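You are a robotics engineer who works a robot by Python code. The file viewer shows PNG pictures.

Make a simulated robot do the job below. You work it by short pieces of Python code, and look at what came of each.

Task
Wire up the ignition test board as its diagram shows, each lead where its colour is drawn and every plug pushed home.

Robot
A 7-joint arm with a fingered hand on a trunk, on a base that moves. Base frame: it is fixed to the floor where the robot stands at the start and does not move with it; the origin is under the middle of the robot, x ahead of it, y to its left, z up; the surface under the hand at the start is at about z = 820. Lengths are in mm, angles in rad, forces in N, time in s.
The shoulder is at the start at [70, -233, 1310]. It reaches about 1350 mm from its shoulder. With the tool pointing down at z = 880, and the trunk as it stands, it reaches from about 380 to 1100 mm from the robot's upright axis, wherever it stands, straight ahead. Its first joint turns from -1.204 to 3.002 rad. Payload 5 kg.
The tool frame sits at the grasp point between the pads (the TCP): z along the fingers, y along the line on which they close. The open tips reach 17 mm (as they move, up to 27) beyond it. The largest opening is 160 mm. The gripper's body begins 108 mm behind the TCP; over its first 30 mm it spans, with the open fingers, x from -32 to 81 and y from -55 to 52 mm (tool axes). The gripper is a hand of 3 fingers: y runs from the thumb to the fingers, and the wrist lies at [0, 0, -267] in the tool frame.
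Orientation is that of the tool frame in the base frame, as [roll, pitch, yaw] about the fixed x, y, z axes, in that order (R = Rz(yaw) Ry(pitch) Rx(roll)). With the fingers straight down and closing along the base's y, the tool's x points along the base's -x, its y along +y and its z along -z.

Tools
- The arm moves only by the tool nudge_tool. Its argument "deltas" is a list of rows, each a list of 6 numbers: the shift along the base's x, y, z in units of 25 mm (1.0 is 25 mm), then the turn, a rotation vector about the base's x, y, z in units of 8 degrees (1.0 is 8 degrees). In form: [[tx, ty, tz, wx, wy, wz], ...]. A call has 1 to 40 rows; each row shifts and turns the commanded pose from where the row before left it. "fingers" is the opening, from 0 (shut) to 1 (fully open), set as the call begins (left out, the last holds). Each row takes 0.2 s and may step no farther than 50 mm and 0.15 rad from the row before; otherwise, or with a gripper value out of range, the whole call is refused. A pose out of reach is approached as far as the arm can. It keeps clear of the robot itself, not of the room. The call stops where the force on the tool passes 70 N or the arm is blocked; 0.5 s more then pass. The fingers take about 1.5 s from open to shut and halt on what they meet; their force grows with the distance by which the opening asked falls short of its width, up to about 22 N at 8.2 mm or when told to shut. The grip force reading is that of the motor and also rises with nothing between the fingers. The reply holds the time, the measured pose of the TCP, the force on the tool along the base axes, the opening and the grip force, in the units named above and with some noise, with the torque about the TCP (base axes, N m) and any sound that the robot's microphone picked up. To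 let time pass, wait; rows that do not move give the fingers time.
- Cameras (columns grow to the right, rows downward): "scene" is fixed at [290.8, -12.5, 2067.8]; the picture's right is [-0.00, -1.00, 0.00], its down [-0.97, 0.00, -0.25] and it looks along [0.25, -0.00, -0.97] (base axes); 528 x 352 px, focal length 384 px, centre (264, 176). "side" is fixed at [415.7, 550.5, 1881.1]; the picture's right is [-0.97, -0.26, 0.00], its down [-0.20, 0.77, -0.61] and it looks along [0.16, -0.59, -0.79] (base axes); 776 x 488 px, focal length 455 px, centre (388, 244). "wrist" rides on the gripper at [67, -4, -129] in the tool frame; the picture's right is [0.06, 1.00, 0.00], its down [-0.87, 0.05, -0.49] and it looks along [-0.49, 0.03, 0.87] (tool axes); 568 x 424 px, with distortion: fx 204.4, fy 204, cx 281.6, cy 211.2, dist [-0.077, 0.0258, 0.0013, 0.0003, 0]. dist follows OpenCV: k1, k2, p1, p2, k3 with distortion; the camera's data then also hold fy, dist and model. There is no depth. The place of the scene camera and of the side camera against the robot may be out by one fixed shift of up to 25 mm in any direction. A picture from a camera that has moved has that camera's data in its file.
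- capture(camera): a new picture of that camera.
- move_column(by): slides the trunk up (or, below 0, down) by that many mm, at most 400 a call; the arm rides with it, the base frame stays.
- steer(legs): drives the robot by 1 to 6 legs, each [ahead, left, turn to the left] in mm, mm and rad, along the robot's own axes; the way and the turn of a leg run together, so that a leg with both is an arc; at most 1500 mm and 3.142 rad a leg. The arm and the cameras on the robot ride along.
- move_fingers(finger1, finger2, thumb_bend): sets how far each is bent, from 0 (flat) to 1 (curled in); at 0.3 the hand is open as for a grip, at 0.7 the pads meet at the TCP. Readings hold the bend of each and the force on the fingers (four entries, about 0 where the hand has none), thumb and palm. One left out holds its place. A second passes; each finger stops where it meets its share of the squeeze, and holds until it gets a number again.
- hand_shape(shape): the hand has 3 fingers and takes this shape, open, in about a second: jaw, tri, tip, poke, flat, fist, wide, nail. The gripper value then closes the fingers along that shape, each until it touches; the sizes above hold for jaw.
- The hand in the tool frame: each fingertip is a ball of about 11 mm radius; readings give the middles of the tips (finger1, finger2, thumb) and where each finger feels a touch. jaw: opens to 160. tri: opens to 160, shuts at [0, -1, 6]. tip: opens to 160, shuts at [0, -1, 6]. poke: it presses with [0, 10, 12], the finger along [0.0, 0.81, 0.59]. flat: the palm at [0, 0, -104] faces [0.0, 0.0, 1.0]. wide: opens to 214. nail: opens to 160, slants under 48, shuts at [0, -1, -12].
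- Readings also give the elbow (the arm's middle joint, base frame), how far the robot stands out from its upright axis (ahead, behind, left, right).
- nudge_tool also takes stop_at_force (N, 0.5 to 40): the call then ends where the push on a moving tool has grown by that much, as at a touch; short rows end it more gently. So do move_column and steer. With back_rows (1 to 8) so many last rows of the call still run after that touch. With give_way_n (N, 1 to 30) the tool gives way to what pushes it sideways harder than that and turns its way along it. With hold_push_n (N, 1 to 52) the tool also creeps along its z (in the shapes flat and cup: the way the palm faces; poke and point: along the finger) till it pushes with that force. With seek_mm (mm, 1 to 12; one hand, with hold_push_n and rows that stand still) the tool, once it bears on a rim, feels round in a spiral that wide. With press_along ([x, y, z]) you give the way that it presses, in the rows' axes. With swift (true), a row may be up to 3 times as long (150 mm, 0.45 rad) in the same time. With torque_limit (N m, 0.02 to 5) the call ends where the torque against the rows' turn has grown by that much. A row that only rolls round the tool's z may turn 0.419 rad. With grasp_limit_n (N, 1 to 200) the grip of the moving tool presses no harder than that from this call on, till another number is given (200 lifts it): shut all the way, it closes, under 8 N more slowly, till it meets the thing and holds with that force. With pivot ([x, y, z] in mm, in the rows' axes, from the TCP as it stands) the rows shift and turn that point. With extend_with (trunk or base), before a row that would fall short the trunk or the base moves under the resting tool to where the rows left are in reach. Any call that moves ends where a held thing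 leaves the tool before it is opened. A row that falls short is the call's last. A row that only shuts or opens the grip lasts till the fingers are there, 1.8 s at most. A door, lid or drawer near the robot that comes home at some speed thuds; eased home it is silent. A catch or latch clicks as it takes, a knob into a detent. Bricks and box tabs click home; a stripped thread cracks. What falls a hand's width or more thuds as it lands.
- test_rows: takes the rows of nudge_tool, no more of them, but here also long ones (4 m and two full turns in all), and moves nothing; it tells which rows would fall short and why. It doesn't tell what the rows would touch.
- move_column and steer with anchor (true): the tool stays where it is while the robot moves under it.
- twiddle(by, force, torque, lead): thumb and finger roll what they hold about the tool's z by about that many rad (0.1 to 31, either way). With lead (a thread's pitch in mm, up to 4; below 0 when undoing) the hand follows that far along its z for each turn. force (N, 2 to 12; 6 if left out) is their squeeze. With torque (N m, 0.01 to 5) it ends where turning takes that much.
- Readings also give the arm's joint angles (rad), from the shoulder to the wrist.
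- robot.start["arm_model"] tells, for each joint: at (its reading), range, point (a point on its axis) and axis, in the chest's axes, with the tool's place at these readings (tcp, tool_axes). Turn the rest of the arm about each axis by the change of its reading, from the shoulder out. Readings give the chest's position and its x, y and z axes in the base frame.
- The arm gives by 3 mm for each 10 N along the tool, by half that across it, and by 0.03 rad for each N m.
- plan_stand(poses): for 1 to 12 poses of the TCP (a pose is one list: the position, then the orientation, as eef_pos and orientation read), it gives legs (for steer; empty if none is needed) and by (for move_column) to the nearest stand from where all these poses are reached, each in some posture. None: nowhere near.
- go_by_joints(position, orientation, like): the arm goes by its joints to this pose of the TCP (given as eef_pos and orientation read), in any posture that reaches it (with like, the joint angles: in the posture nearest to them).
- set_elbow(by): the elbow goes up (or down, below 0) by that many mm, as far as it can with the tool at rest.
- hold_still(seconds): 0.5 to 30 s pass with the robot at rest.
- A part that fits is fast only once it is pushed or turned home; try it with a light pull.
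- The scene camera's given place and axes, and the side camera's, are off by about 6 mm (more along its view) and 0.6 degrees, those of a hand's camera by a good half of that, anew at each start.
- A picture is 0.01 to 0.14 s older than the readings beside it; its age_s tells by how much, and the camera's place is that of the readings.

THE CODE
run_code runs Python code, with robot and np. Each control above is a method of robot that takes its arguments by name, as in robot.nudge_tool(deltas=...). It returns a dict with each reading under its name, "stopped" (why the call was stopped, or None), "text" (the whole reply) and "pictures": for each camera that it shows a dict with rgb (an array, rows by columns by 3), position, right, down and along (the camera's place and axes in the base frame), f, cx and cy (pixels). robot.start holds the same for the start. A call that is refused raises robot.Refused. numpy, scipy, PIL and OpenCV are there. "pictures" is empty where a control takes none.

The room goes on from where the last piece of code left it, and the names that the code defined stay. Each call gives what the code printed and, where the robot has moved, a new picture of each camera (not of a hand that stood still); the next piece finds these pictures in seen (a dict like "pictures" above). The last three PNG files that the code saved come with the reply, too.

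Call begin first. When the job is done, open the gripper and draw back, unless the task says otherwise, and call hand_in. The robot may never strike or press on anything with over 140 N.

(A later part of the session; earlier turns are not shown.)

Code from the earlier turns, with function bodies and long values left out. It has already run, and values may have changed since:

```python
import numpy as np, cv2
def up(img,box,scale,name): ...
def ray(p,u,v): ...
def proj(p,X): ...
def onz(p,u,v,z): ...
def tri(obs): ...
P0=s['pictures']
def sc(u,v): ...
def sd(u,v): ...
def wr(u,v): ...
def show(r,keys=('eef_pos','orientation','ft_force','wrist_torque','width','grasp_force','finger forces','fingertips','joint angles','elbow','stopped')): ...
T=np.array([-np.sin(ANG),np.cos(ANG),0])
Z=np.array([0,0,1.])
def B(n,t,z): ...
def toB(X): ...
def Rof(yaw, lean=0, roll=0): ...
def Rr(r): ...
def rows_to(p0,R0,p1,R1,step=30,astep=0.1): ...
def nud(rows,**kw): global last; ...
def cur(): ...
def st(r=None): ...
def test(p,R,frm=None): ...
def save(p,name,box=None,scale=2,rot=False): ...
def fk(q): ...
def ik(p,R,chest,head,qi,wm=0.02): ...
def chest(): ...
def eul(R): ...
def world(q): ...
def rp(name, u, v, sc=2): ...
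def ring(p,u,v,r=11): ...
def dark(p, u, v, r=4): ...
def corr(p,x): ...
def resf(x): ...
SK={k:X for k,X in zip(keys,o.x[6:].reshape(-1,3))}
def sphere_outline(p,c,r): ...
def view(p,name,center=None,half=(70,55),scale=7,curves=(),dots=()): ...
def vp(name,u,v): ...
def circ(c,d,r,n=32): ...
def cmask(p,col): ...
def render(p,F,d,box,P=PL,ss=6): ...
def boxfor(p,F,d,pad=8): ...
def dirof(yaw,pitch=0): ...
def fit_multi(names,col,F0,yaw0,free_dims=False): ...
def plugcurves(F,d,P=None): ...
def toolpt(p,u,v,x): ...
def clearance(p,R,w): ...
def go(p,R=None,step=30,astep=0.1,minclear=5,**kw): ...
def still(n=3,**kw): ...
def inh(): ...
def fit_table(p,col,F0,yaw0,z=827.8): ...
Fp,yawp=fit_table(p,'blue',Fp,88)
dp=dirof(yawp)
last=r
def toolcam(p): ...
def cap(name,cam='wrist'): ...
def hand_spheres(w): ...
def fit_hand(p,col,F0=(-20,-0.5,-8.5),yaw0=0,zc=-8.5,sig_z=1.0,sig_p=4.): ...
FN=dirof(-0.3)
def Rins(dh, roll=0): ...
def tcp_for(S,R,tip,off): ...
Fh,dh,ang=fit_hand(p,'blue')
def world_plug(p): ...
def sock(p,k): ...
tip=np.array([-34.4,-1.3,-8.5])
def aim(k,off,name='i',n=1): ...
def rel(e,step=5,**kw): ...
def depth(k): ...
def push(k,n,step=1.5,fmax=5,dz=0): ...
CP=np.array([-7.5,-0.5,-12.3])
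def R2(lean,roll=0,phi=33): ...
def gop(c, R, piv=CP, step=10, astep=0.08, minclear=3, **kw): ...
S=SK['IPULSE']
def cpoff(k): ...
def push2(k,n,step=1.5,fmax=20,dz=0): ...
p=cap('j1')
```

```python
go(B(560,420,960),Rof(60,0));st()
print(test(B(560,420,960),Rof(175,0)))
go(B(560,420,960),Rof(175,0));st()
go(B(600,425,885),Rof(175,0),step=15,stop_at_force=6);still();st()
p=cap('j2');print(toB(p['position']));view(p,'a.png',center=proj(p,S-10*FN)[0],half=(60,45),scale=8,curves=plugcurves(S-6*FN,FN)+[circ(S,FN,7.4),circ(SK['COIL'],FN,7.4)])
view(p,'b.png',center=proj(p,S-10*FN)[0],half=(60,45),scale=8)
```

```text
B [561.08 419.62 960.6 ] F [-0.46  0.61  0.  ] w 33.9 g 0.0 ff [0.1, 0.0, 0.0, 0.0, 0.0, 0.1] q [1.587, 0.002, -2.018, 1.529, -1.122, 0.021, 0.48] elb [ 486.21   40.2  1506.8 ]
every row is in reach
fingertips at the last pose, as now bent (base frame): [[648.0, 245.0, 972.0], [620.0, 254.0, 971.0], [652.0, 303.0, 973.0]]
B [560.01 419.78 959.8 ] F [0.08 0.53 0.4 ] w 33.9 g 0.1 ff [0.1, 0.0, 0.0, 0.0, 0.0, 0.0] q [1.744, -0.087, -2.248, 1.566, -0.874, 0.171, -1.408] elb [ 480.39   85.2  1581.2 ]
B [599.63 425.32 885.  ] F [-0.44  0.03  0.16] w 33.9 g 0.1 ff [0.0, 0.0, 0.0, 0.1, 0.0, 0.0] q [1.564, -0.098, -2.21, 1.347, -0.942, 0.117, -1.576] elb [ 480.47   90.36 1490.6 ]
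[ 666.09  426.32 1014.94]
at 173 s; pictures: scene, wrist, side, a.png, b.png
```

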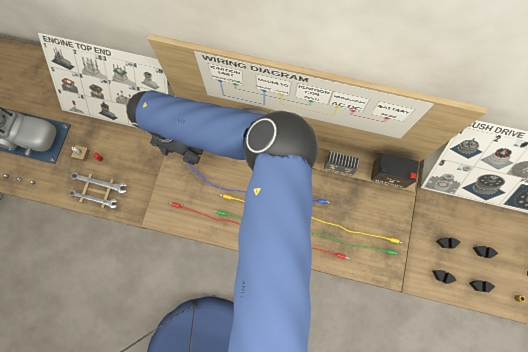

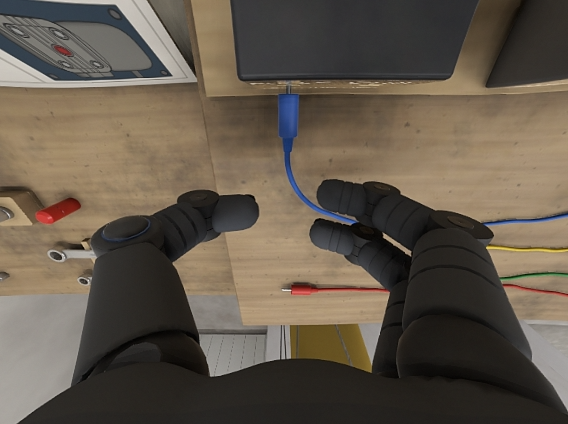

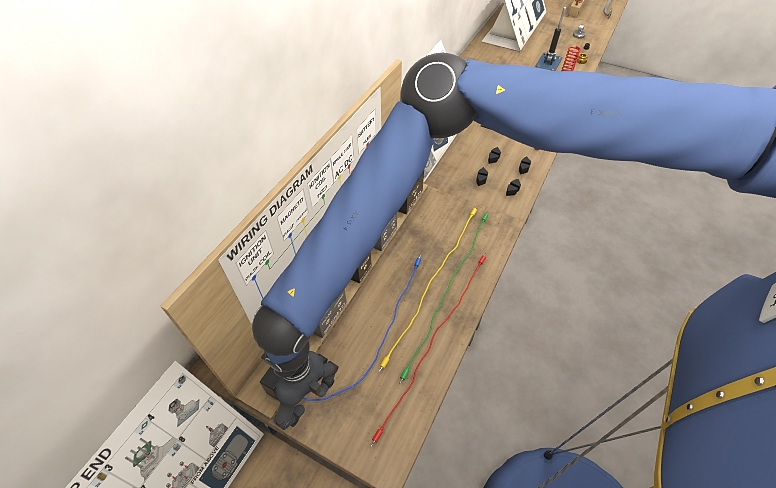

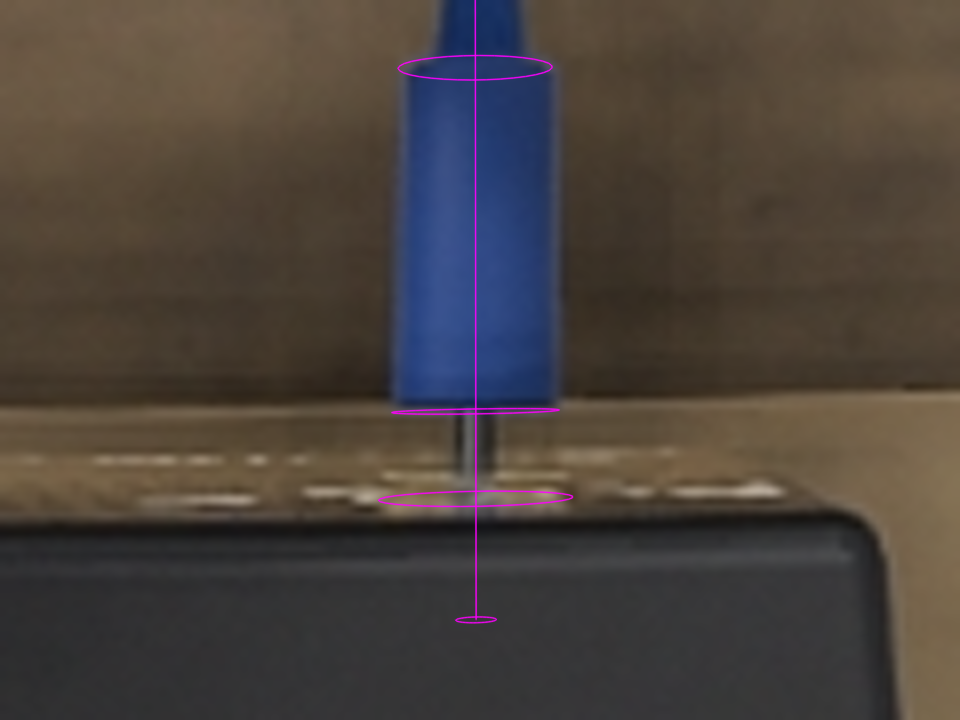

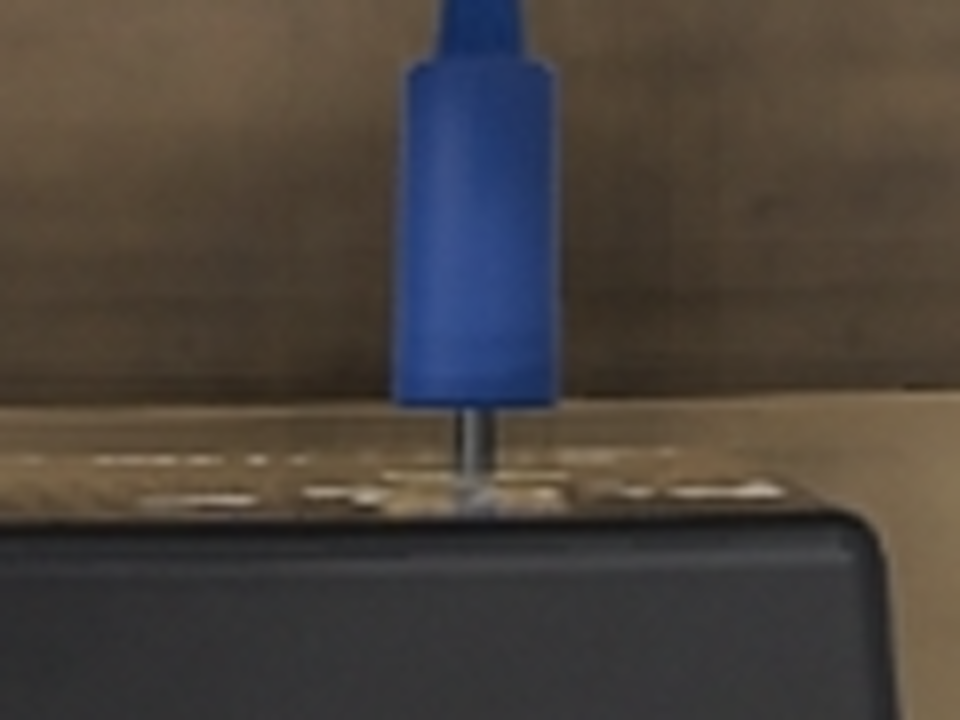

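```python
LOG=[]
def wrench(k,n=4):
    Fs=[];Ms=[]
    for i in range(n):
        r=still(2);Fs.append(r['mean force']);Ms.append(r['wrist_torque'])
    F=np.mean(Fs,0);M=np.mean(Ms,0)*1000
    rr=SK[k]+4*FN-cur()[0]
    return toB(F),toB(M-np.cross(rr,F))
go(B(560,420,960),Rof(175,0));go(B(560,420,960),Rof(60,0));
Rp=R2(45,phi=30)
for off in(28,22):print(clearance(S-off*FN-Rp@CP,Rp,24),clearance(S-off*FN-Rp@CP,Rp,8))
gop(S-45*FN+45*Z,Rp,step=25,fingers=0.16);st()
gop(S-45*FN,Rp,stop_at_force=5);st()
print('free',wrench('IPULSE'))
gop(S-29*FN,Rp,minclear=-3,stop_at_force=3);still();st();print(cpoff('IPULSE'))
p=cap('k1');view(p,'a.png',center=(288,215),half=(70,55),scale=7,curves=plugcurves(S-5.5*FN,FN),dots=[p['tcp']+p['R']@CP])
```

```text
(4.1, (0, 11)) (6.9, (0, 11))
(-1.9, (0, 11)) (0.9, (0, 11))
B [636.42 417.51 903.6 ] F [ 0.75  0.29 -0.6 ] w 25.5 g 0.1 ff [0.0, 0.0, 0.1, 0.0, 0.0, 0.1] q [1.368, -0.009, -2.042, 1.59, -1.14, -0.997, 1.094] elb [ 471.79   46.15 1381.4 ]
B [636.18 417.66 855.8 ] F [0.49 0.12 0.4 ] w 25.5 g 0.1 ff [0.1, 0.0, 0.0, 0.0, 0.1, 0.0] q [1.325, -0.03, -2.103, 1.522, -1.028, -1.016, 1.028] elb [ 466.3    56.86 1360.8 ]
free (array([-0.11, -0.1 ,  0.13]), array([11.76, 13.44, 11.52]))
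B [651.16 419.97 858.3 ] F [0.35 0.54 0.28] w 25.5 g 0.0 ff [0.0, 0.0, 0.0, 0.0, 0.1, 0.0] q [1.335, -0.03, -2.107, 1.501, -0.997, -0.993, 0.993] elb [ 466.37   56.56 1362.5 ]
[-28.7    0.87   0.81]
at 187 s; pictures: scene, wrist, side, a.png
```

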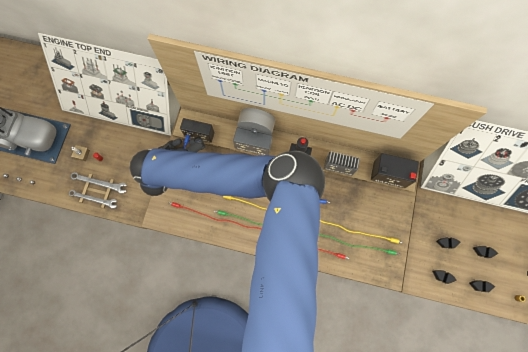

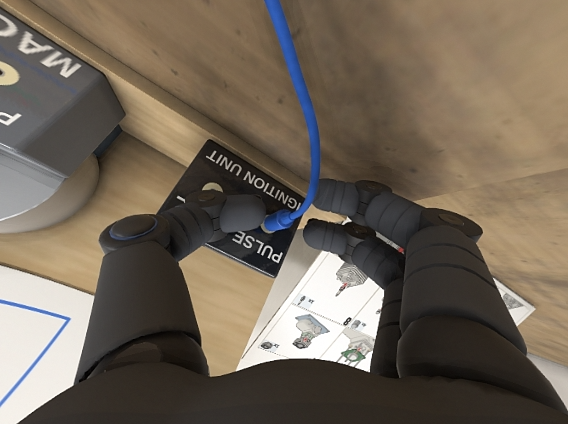

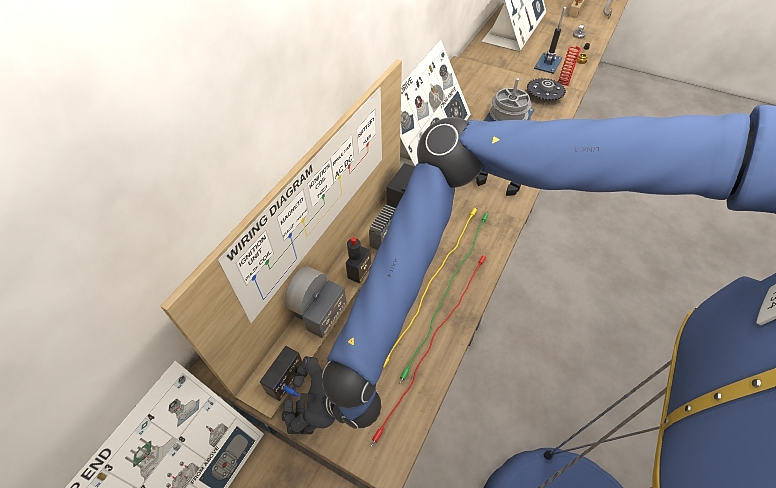

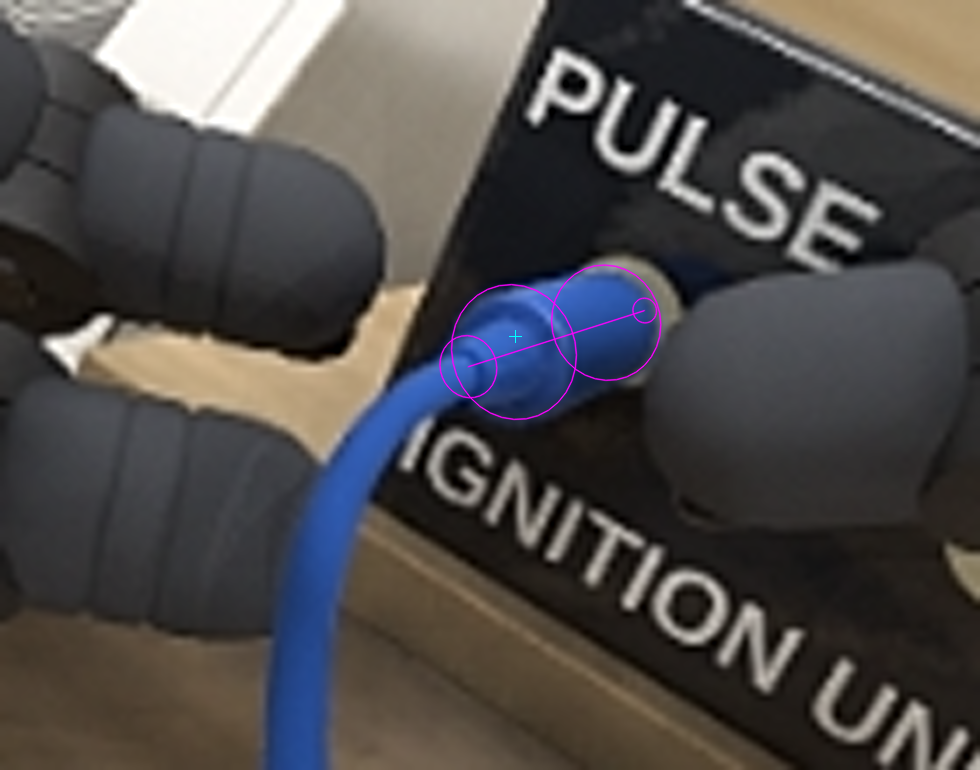

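```python
rel(-0.6*T-0.8*Z+1.0*FN)
still(6,fingers=0,grasp_limit_n=16);inh()
def stepw(k,e,n=3):
    nud([list(map(float,np.r_[np.array(e)/25,0,0,0]))]+[[0]*6]*2)
    F,M=wrench(k,n);print('cp',cpoff(k),'F',F,'M',M.round(),'ff',last['finger forces'][:2],last['finger forces'][4],[l for l in last['text'].split('\n') if 'sound' in l or 'click' in l or 'heard' in l]);return F,M
F_,M_=stepw('IPULSE',[0,0,0])
for i in range(6):
    F_,M_=stepw('IPULSE',-1.0*FN+0.25*(F_[1]*T+F_[2]*Z))
    if F_[0]>7:break
inh();p=cap('k2');view(p,'a.png',center=(288,215),half=(70,55),scale=7,curves=plugcurves(S-5.5*FN,FN),dots=[p['tcp']+p['R']@CP])
```

```text
{'width': 0.0, 'grasp_force': 16.4, 'finger forces': [0.0, 11.6, 0.1, 0.0, 14.6, 0.0], 'fingertips': [[15.7, 3.3, -14.2], [-15.1, 11.0, -11.8], [0.1, -14.3, -14.0]], 'touch': [None, [-11.1, 5.7, -10.8], [-5.2, -5.3, -7.8]], 'ft_force': [-0.1, -2.8, 0.5]}
cp [-28.68   0.76  -0.28] F [ 1.15 -2.76  0.78] M [-33.  22.  49.] ff [0.0, 11.8] 15.1 []
cp [-28.85   0.32   0.12] F [ 3.24 -0.28 -0.12] M [ 3. 13. 18.] ff [0.0, 12.7] 15.0 []
cp [-30.15   1.77   1.01] F [ 4.   -0.45 -0.14] M [-5. 29. 10.] ff [0.1, 12.8] 15.2 []
cp [-29.77   0.21  -0.59] F [ 3.16 -0.4   0.03] M [-1.  9. -1.] ff [0.0, 12.9] 14.3 []
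cp [-33.     0.61   0.52] F [ 2.8  -0.32 -0.16] M [-1.  4. -5.] ff [0.0, 12.8] 14.1 []
cp [-33.     0.61   0.52] F [ 2.82 -0.21  0.24] M [-5. -8. -2.] ff [0.0, 12.9] 14.2 []
cp [-35.6    0.42   1.41] F [-0.04 -0.32  0.11] M [-5.  8.  1.] ff [0.0, 13.9] 16.2 []
{'width': 0.0, 'grasp_force': 15.4, 'finger forces': [0.0, 13.9, 0.0, 0.0, 16.2, 0.0], 'fingertips': [[14.6, 1.6, -16.1], [-15.2, 11.4, -11.9], [-0.3, -12.7, -13.1]], 'touch': [None, [-10.4, 6.1, -10.5], [-4.7, -4.7, -8.8]], 'ft_force': [-0.1, 0.4, 0.3]}
at 206 s; pictures: scene, wrist, side, a.png
```

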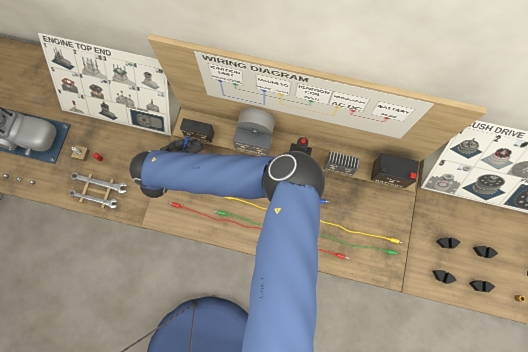

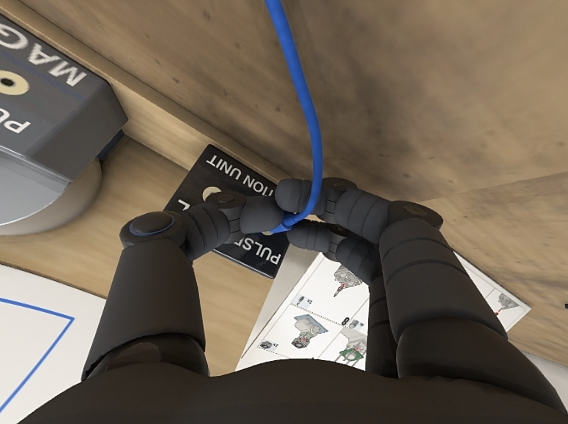

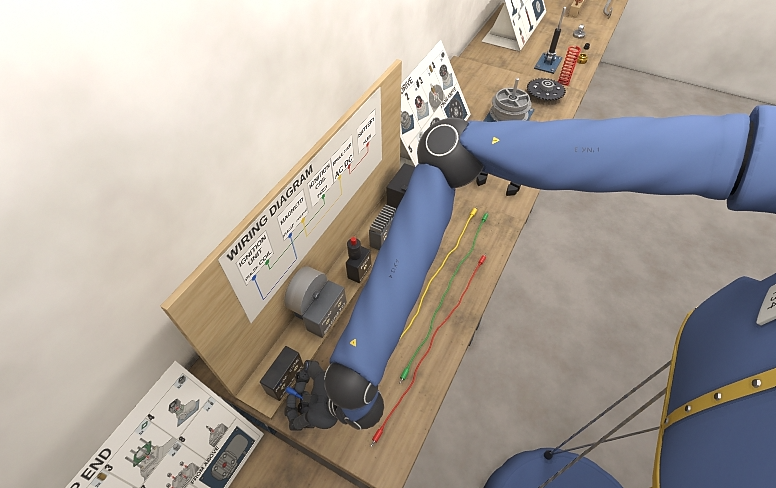

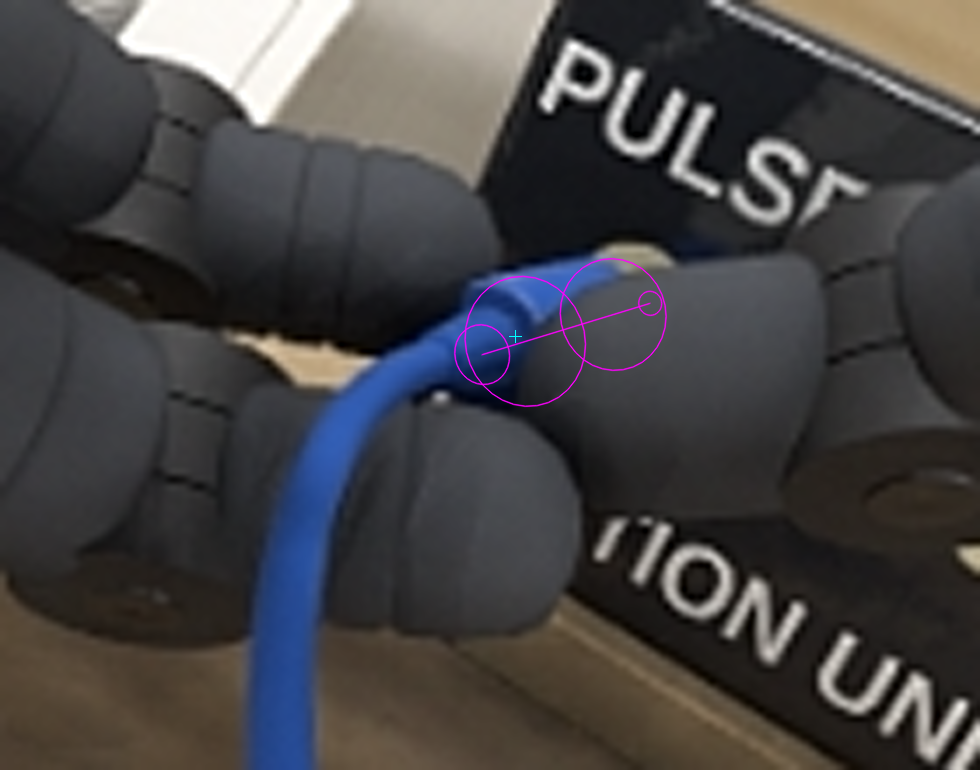

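```python
for i in range(18):
    F_,M_=stepw('IPULSE',1.2*FN+0.25*(F_[1]*T+F_[2]*Z),n=2)
    if F_[0]<-14:break
inh();p=cap('k3');view(p,'a.png',center=(288,215),half=(70,55),scale=7,curves=plugcurves(S-5.5*FN,FN),dots=[p['tcp']+p['R']@CP])
```

```text
cp [-35.45   0.66   0.71] F [-2.42 -0.65  0.11] M [ 9. 70. 16.] ff [0.0, 14.4] 17.9 []
cp [-33.42  -0.59   1.81] F [-3.39 -0.29 -0.3 ] M [22. 15. -4.] ff [0.0, 14.5] 16.8 []
cp [-32.9   -0.52   2.03] F [-3.31 -0.93  0.43] M [ 2. 56.  8.] ff [0.0, 14.9] 18.5 []
cp [-31.35  -0.56  -0.27] F [-2.6  -0.41 -0.24] M [-23.  19.  18.] ff [0.0, 14.5] 16.7 []
cp [-31.19   0.83   0.32] F [-3.3  -0.26  0.15] M [-1. 38. -0.] ff [0.0, 14.4] 15.8 []
cp [-30.87   0.8    0.22] F [-4.79 -0.62  0.04] M [ 6.  6. 27.] ff [0.0, 14.6] 15.9 []
cp [-29.43  -0.8   -0.77] F [-5.9  -0.95 -0.06] M [-7. 58. -7.] ff [0.0, 15.0] 18.3 []
cp [-29.01  -0.9   -1.08] F [-6.71 -1.02 -0.05] M [ 2. 49. 16.] ff [0.0, 15.1] 18.1 []
cp [-28.06  -1.51  -0.27] F [-8.3  -0.5   0.01] M [23. 34. 19.] ff [0.1, 15.4] 17.7 []
cp [-27.69  -1.32   0.13] F [-9.33 -1.69 -0.19] M [-12.  60.  24.] ff [0.0, 15.8] 20.2 []
cp [-26.88   0.01   0.63] F [-11.26  -1.3   -0.07] M [-18.  65.  13.] ff [0.0, 15.9] 19.8 []
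cp [-26.39  -2.06  -0.27] F [-11.8   -0.13   0.11] M [ 24.  79. -25.] ff [0.0, 16.3] 20.2 []
cp [-22.04  -0.91  -0.27] F [-7.92  0.23  0.12] M [13. 88.  2.] ff [0.0, 15.5] 18.2 []
cp [-22.25  -1.74  -0.28] F [-9.01  0.41 -0.04] M [-30.  16.  25.] ff [0.0, 15.7] 17.4 []
cp [-21.23  -2.11   0.22] F [-13.15  -0.43  -0.25] M [-16.  89.  23.] ff [0.0, 16.5] 20.5 []
cp [-20.81  -2.23  -0.08] F [-15.07  -1.39  -0.09] M [-18.  53.  -4.] ff [0.0, 16.7] 20.9 []
{'width': 0.5, 'grasp_force': 15.5, 'finger forces': [0.0, 16.7, 0.0, 0.0, 20.9, 0.1], 'fingertips': [[14.6, 1.6, -16.1], [-14.6, 13.9, -13.2], [-0.5, -12.6, -14.3]], 'touch': [None, [-10.5, 7.5, -11.5], [-5.0, -3.7, -8.8]], 'ft_force': [-15.4, 1.8, 0.2]}
at 236 s; pictures: scene, wrist, side, a.png
```

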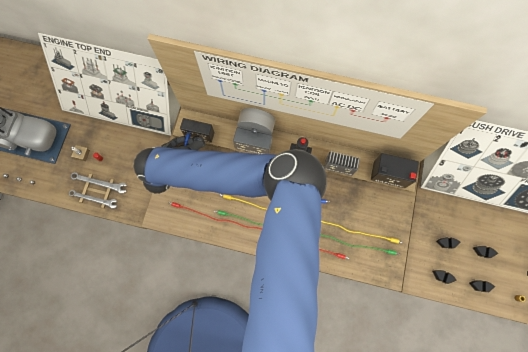

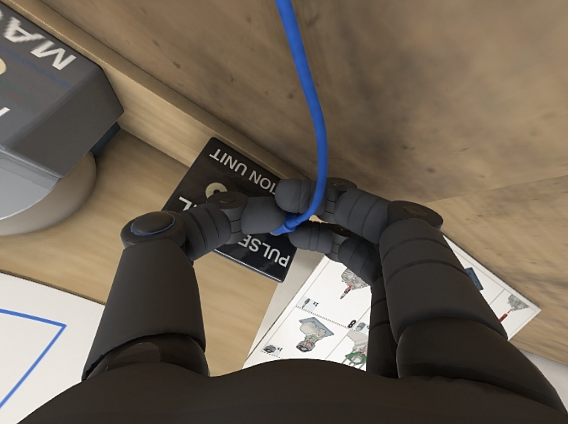

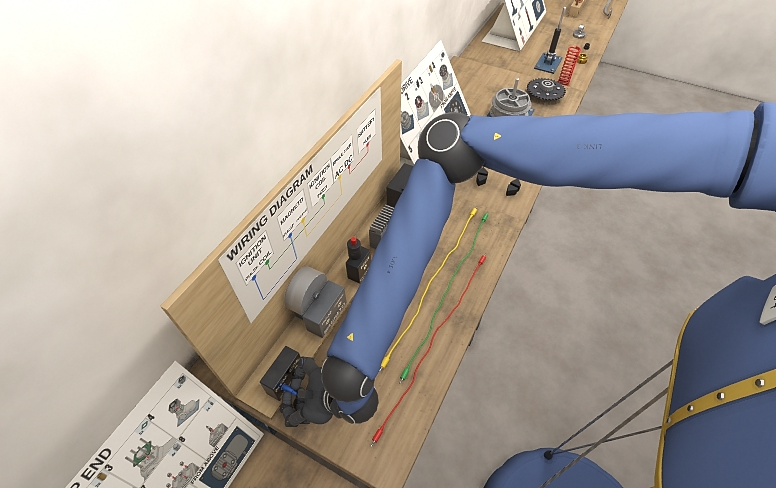

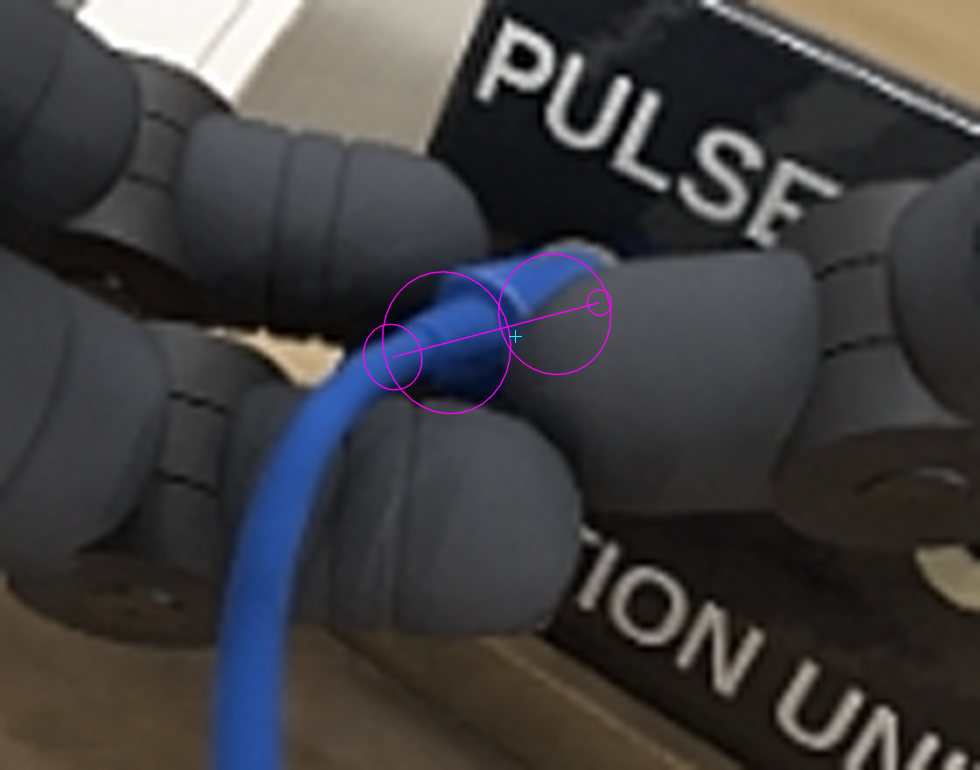

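```python
for i in range(2):
    F_,M_=stepw('IPULSE',1.2*FN+0.25*(F_[1]*T+F_[2]*Z),n=2)
def relax(k):
    F_,M_=wrench(k,1)
    for i in range(5):
        if F_[0]>-2.0:break
        F_,M_=stepw(k,max(F_[0]*0.36,-4)*FN+0.25*(F_[1]*T+F_[2]*Z),n=1)
relax('IPULSE')
still(6,fingers=0.14);st()
rel(-16*FN,step=6);still(2,fingers=0.22);rel(B(-5,0,50),step=15);st()
def topview(k,name='a.png',dt=3):
    S=SK[k];t=toB(S)[1]
    go(B(575,t,965),Rof(70,0));go(B(575,t,965),Rof(175,0));go(B(598,t+dt,895),Rof(175,0),step=15,stop_at_force=6);still()
    p=cap('top'+k);view(p,name,center=proj(p,S-10*FN)[0],half=(60,45),scale=8);st()
topview('IPULSE')
```

```text
cp [-20.88  -1.11   0.52] F [-16.02  -1.48  -0.04] M [ 2. 57. 25.] ff [0.0, 17.2] 21.1 []
cp [-20.43  -1.48   0.82] F [-17.69  -0.8   -0.14] M [ 1. 94. -4.] ff [0.1, 17.7] 22.5 []
cp [-20.73  -1.28   0.82] F [-11.83  -1.06  -0.28] M [-5. 32. 28.] ff [0.0, 16.3] 20.3 []
cp [-22.26  -2.09   1.03] F [-3.17  1.14  0.  ] M [-13.  23.  38.] ff [0.1, 14.3] 15.8 []
cp [-22.51  -2.12   1.14] F [-1.3   1.87  0.45] M [-45.  82. -39.] ff [0.0, 14.3] 14.2 []
B [657.54 416.17 857.7 ] F [-0.23  0.56  0.01] w 22.5 g 0.1 ff [0.0, 0.1, 0.1, 0.0, 0.0, 0.1] q [1.342, -0.026, -2.122, 1.494, -0.96, -0.979, 0.972] elb [ 466.72   49.65 1370.6 ]
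B [635.91 417.07 907.6 ] F [-1.09 -0.16  0.3 ] w 32.6 g 0.1 ff [0.0, 0.0, 0.0, 0.0, 0.0, 0.1] q [1.368, -0.002, -2.037, 1.599, -1.145, -1.005, 1.093] elb [ 471.02   42.15 1381.  ]
B [597.76 424.55 895.  ] F [-0.08  0.13 -0.35] w 32.9 g 0.0 ff [0.0, 0.0, 0.0, 0.0, 0.0, 0.0] q [1.583, -0.112, -2.25, 1.354, -0.909, 0.143, -1.546] elb [ 482.99   98.6  1512.2 ]
at 260 s; pictures: scene, wrist, side, a.png
```

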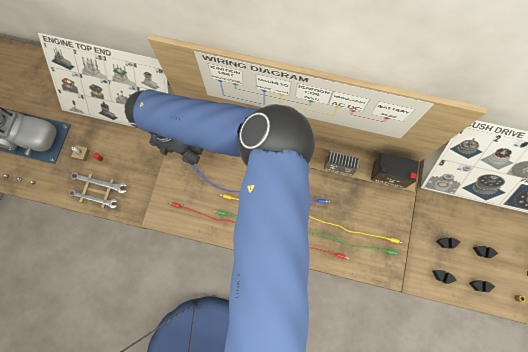

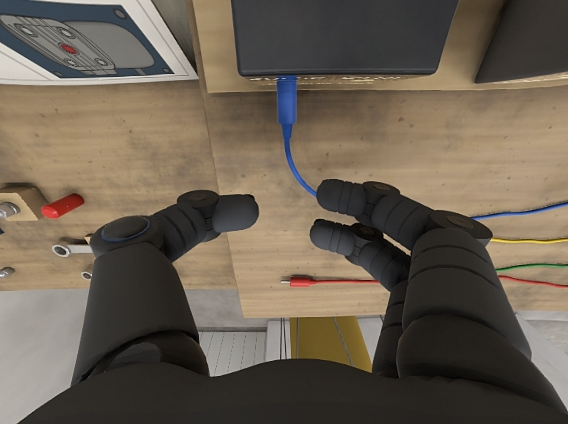

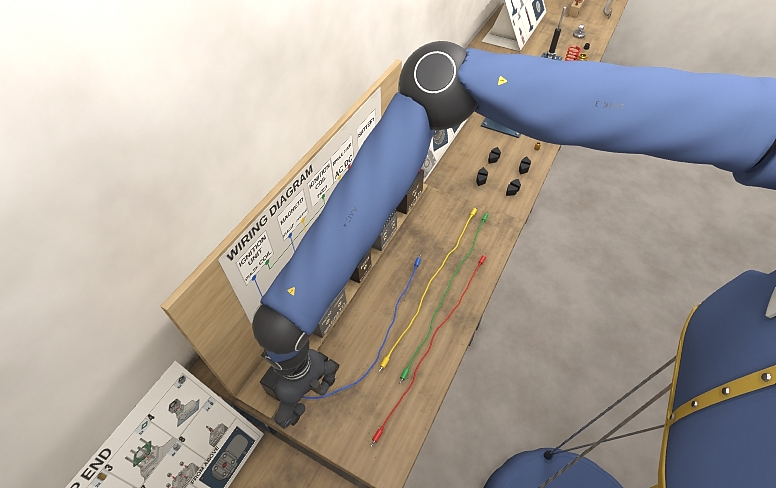

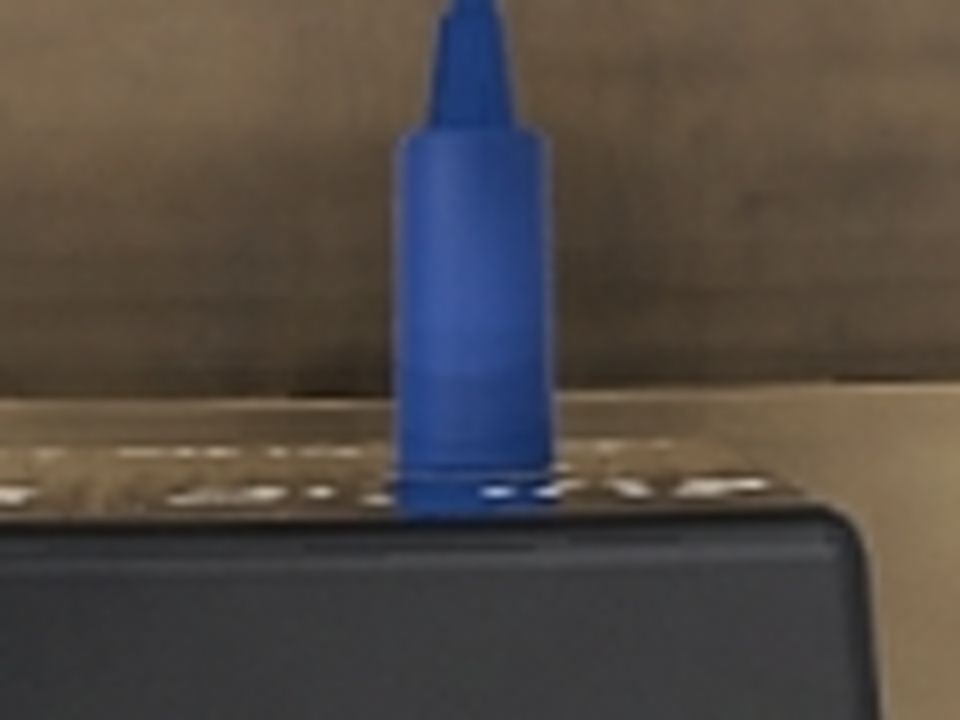

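```python
def scene_pt(u,v,z=827.5):
    return onz(P0['scene'],u,v,z)
# scene camera offset from plugs measured with the wrist camera
print(toB(onz(*sc(188,545),827.5)),'true 577,405');print(toB(onz(*sc(845,706),827.5)),'true 571,-156')
print(toB(scene_pt(322,201)))
go(B(560,400,980),Rof(175,0));go(B(540,300,980),Rof(40,0));go(B(540,-60,980),Rof(-60,0));st()
go(B(565,-90,930),Rof(-90,0),fingers=0.16);still();st()
p=cap('r1');save(p,'a.png',rot=True)
```

```text
[568.48 392.56 827.5 ] true 577,405
[ 563.81 -167.87  827.5 ] true 571,-156
[558.24 -72.8  827.5 ]
B [540.58 -57.4  980.  ] F [-0.48  0.29  0.4 ] w 32.9 g 0.1 ff [0.0, 0.0, 0.0, 0.0, 0.0, 0.0] q [1.511, 0.855, -1.869, 1.888, -1.253, -0.143, 2.056] elb [ 317.11 -390.92 1481.  ]
B [564.87 -91.62 930.3 ] F [ 0.11  0.14 -0.37] w 25.1 g 0.2 ff [0.0, 0.0, 0.0, 0.0, 0.1, 0.0] q [1.424, 0.86, -1.843, 1.768, -1.215, -0.175, 2.452] elb [ 310.27 -395.37 1449.9 ]
at 273 s; pictures: scene, wrist, side, a.png
```

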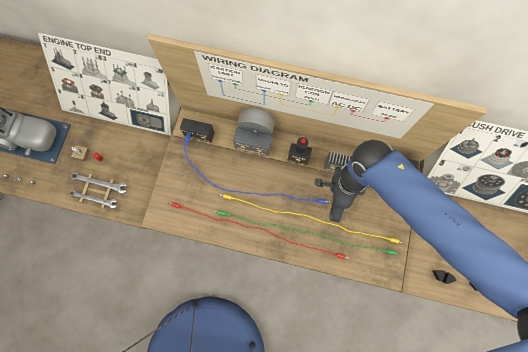

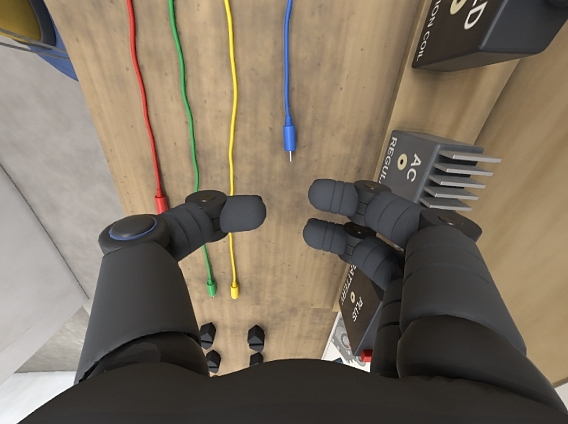

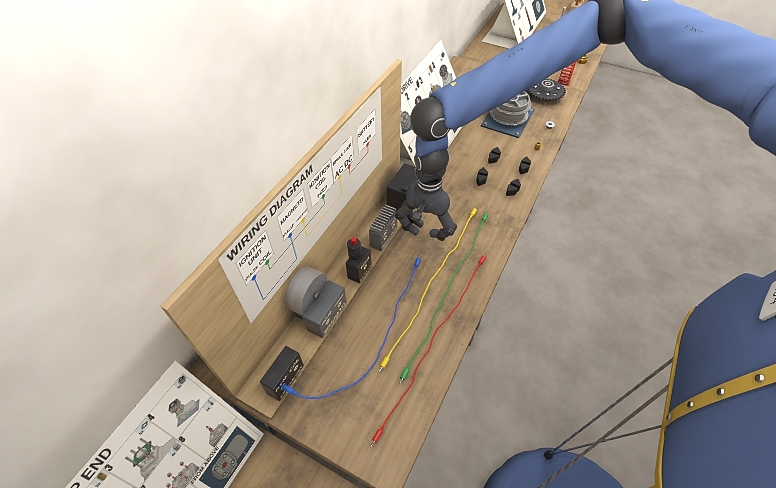

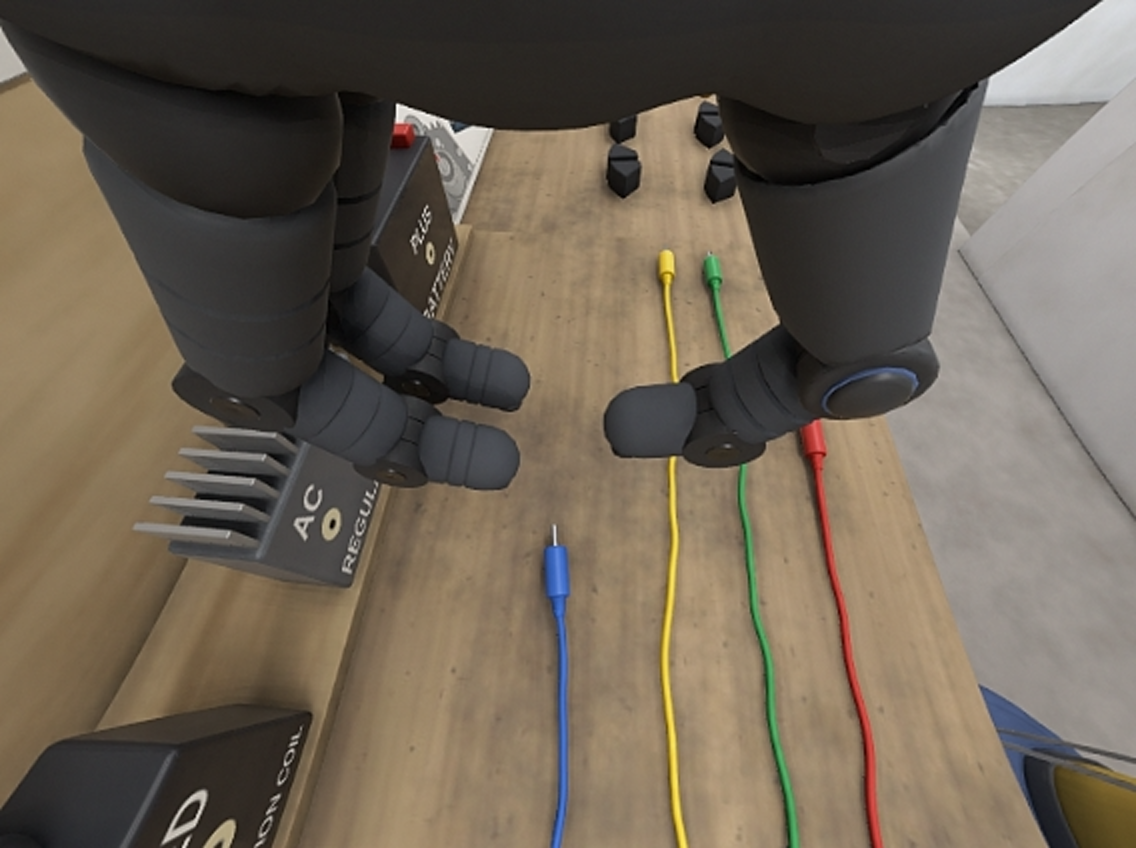

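```python
def guess(nm,front,rear):
    a=onz(*rp(nm,*front),827.5);b=onz(*rp(nm,*rear),827.5);d=toB(a-b);yaw=np.degrees(np.arctan2(d[1],d[0]))
    return (a+b)/2+13*dirof(yaw),yaw
def hover(col,F0,yaw0,name='a.png',back=19):
    global Fp,yawp,dp
    Fp,yawp=fit_table(cap('h0'),col,F0,yaw0);dp=dirof(yawp);print('far',toB(Fp),yawp)
    tg=Fp-back*dp;tg[2]=cur()[0][2];go(tg,Rof(yawp));tg[2]=846;go(tg,Rof(yawp),step=15,stop_at_force=5);still(2)
    p=cap('h1');Fp,yawp=fit_table(p,col,Fp,yawp);dp=dirof(yawp);print('near',toB(Fp),yawp)
    view(p,name,center=(288,205),curves=plugcurves(Fp,dp));st()
def pick(col,name='b.png',back=19,lim=8):
    global Fh,dh,tip
    tg=Fp-back*dp;tg[2]=828
    go(tg,Rof(yawp),step=6,stop_at_force=4);st()
    if last['stopped']: raise RuntimeError('early touch')
    r=nud([[0,0,-1.5/25,0,0,0]]*10,stop_at_force=3);st()
    if abs(last['eef_pos'][2]-819.5)>2.6: raise RuntimeError('touch height')
    still(6,fingers=0.0,grasp_limit_n=6,hold_push_n=3);inh()
    nud([[0,0,5/25,0,0,0]]*4);still(4,fingers=0,grasp_limit_n=lim);inh()
    p=cap('h2');Fh,dh,ang=fit_hand(p,col,sig_z=0.3,sig_p=1.);tip=Fh+14*dh;print(Fh,ang,'tip',tip)
    view(toolcam(p),name,center=(288,220),half=(45,35),scale=11,curves=plugcurves(Fh,dh))
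F0,y0=guess('r1',(556,548),(558,598))
hover('blue',F0,y0)
pick('blue',lim=10)
```

```text
far [569.84 -75.11 827.8 ] -80.85613847010539
near [570.97 -75.15 827.8 ] -80.85560064421648
B [568.97 -57.79 847.9 ] F [ 0.06 -0.02  0.17] w 25.2 g 0.0 ff [0.0, 0.0, 0.0, 0.1, 0.2, 0.0] q [1.321, 0.773, -1.868, 1.67, -1.115, -0.234, 2.272] elb [ 332.06 -359.79 1400.  ]
B [565.97 -57.29 825.2 ] F [-0.51 -0.85 -0.4 ] w 25.2 g 0.1 ff [0.0, 0.1, 0.1, 0.0, 0.1, 0.1] q [1.292, 0.763, -1.868, 1.644, -1.094, -0.243, 2.264] elb [ 333.67 -354.56 1390.6 ]
STOPPED: stopped in row 7: the force on the tool changed by as much as was asked; the commanded pose now lies on the row's line, as far along as the tool got
B [566.43 -57.48 819.9 ] F [-1.09  0.25 -0.1 ] w 25.2 g 0.2 ff [0.0, 0.0, 0.0, 0.0, 0.0, 0.1] q [1.293, 0.757, -1.885, 1.634, -1.077, -0.239, 2.26] elb [ 337.4  -350.87 1388.1 ]
{'width': 5.5, 'grasp_force': 5.9, 'finger forces': [2.3, 4.0, 0.0, 0.1, 5.8, 0.0], 'fingertips': [[14.1, 10.3, -11.3], [-15.0, 11.4, -11.4], [-0.1, -16.4, -13.4]], 'touch': [[14.6, 2.8, -9.2], [-15.0, 5.3, -7.5], [-1.4, -7.3, -10.0]], 'ft_force': [-0.3, -0.3, 2.0]}
{'width': 4.7, 'grasp_force': 10.1, 'finger forces': [3.2, 4.2, 0.0, 0.0, 8.1, 0.0], 'fingertips': [[14.1, 10.3, -11.3], [-14.7, 12.2, -12.6], [-0.1, -16.4, -13.4]], 'touch': [[14.6, 2.6, -9.2], [-14.9, 4.5, -8.4], [-0.7, -7.1, -9.4]], 'ft_force': [0.2, 0.7, 0.2]}
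[-18.37  -1.98  -8.38] (np.float64(-3.8), np.float64(-0.2)) tip [-32.34  -2.91  -8.33]
at 286 s; pictures: scene, wrist, side, a.png, b.png
```

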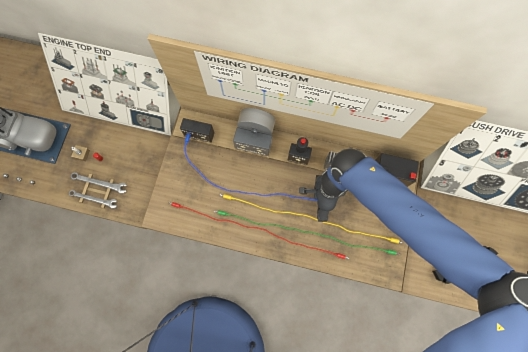

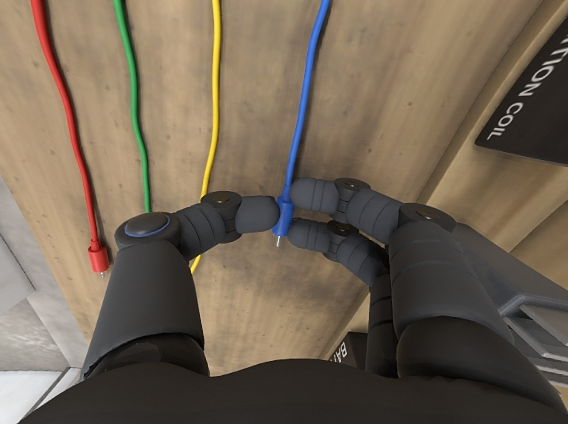

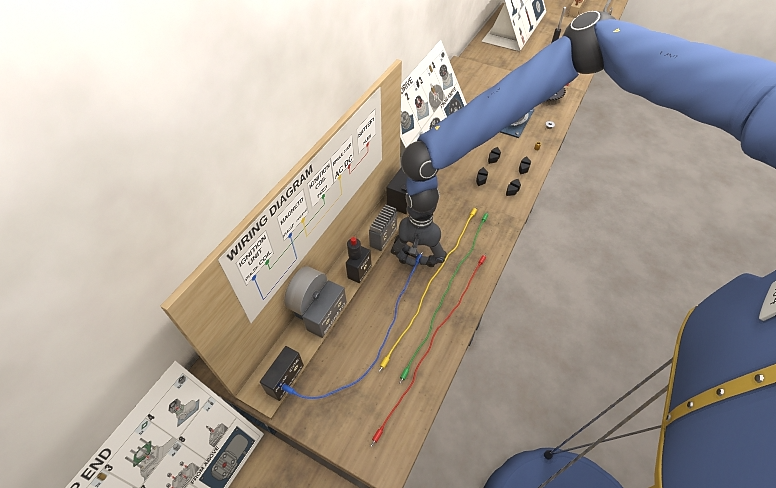

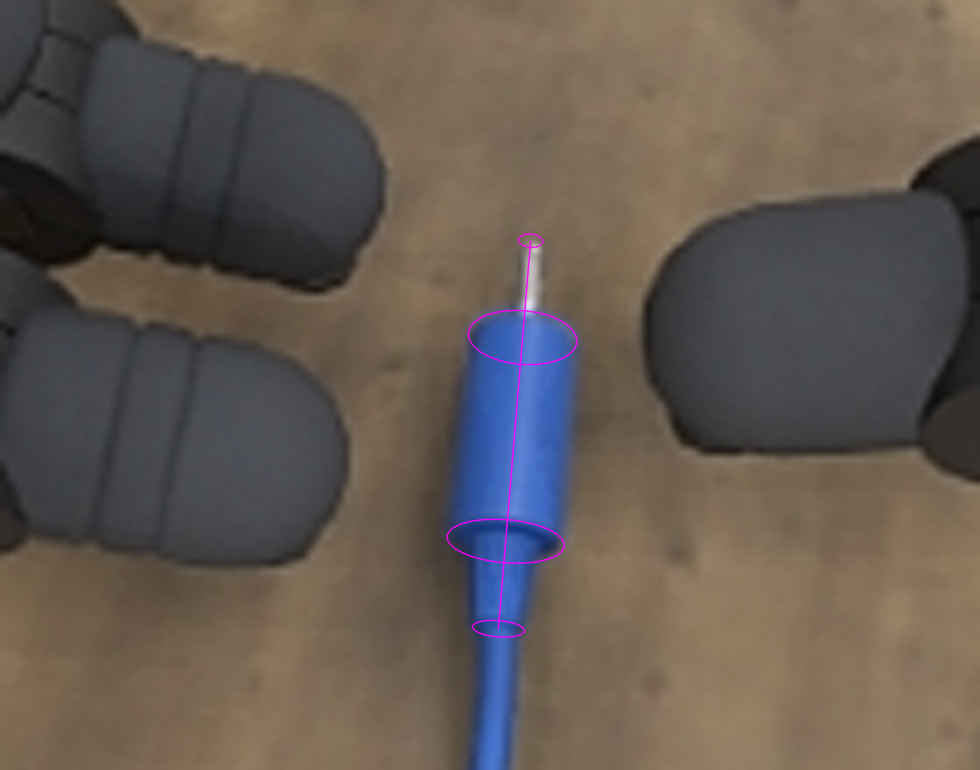

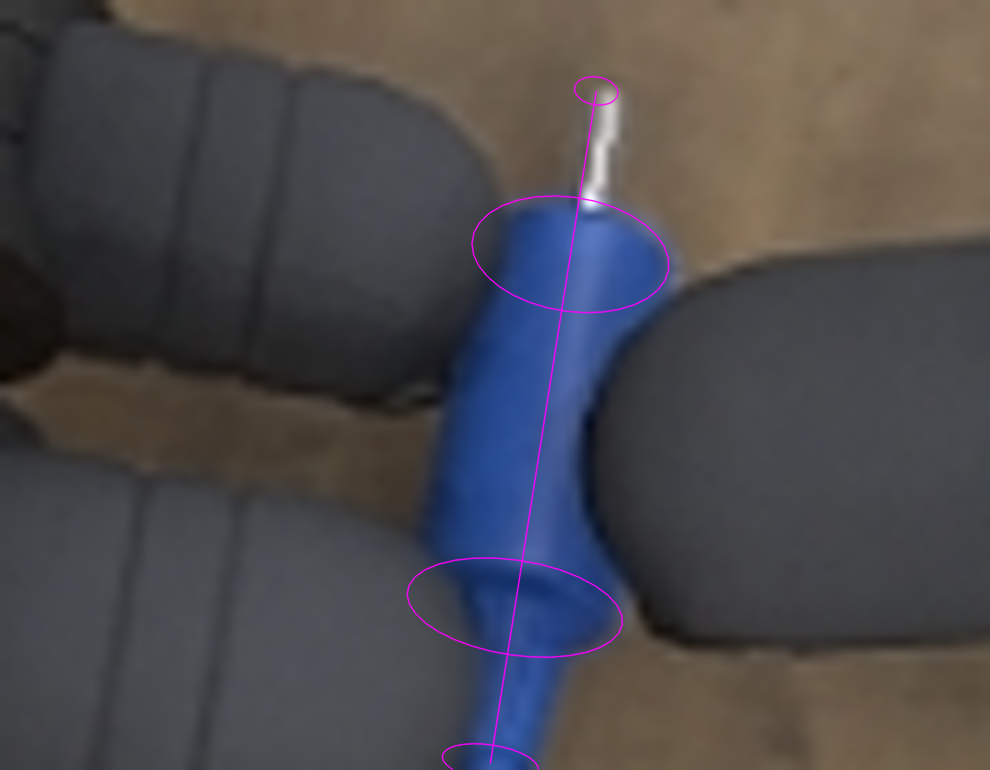

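```python
tip=tip+[0,-0.5,0]
go(B(560,-20,900),Rof(-70),step=15)
go(B(575,60,950),Rof(-20),step=15,astep=0.07)
go(B(600,150,950),Rof(4),step=15,astep=0.07);st();inh()
```

```text
B [600.55 148.35 951.1 ] F [0.12 0.34 0.1 ] w 3.9 g 10.1 ff [4.0, 4.1, 0.0, 0.0, 8.4, 0.1] q [1.513, 0.468, -1.915, 1.693, -1.206, -0.103, 1.143] elb [ 444.45 -214.95 1466.6 ]
{'width': 3.9, 'grasp_force': 10.1, 'finger forces': [4.0, 4.1, 0.0, 0.0, 8.4, 0.1], 'fingertips': [[14.1, 10.3, -11.3], [-14.7, 11.9, -12.1], [0.1, -15.6, -12.8]], 'touch': [[12.0, 3.2, -2.6], [-15.0, 4.1, -8.9], [-3.4, -7.5, -6.1]], 'ft_force': [0.2, 0.3, 0.1]}
at 295 s; pictures: scene, wrist, side
```

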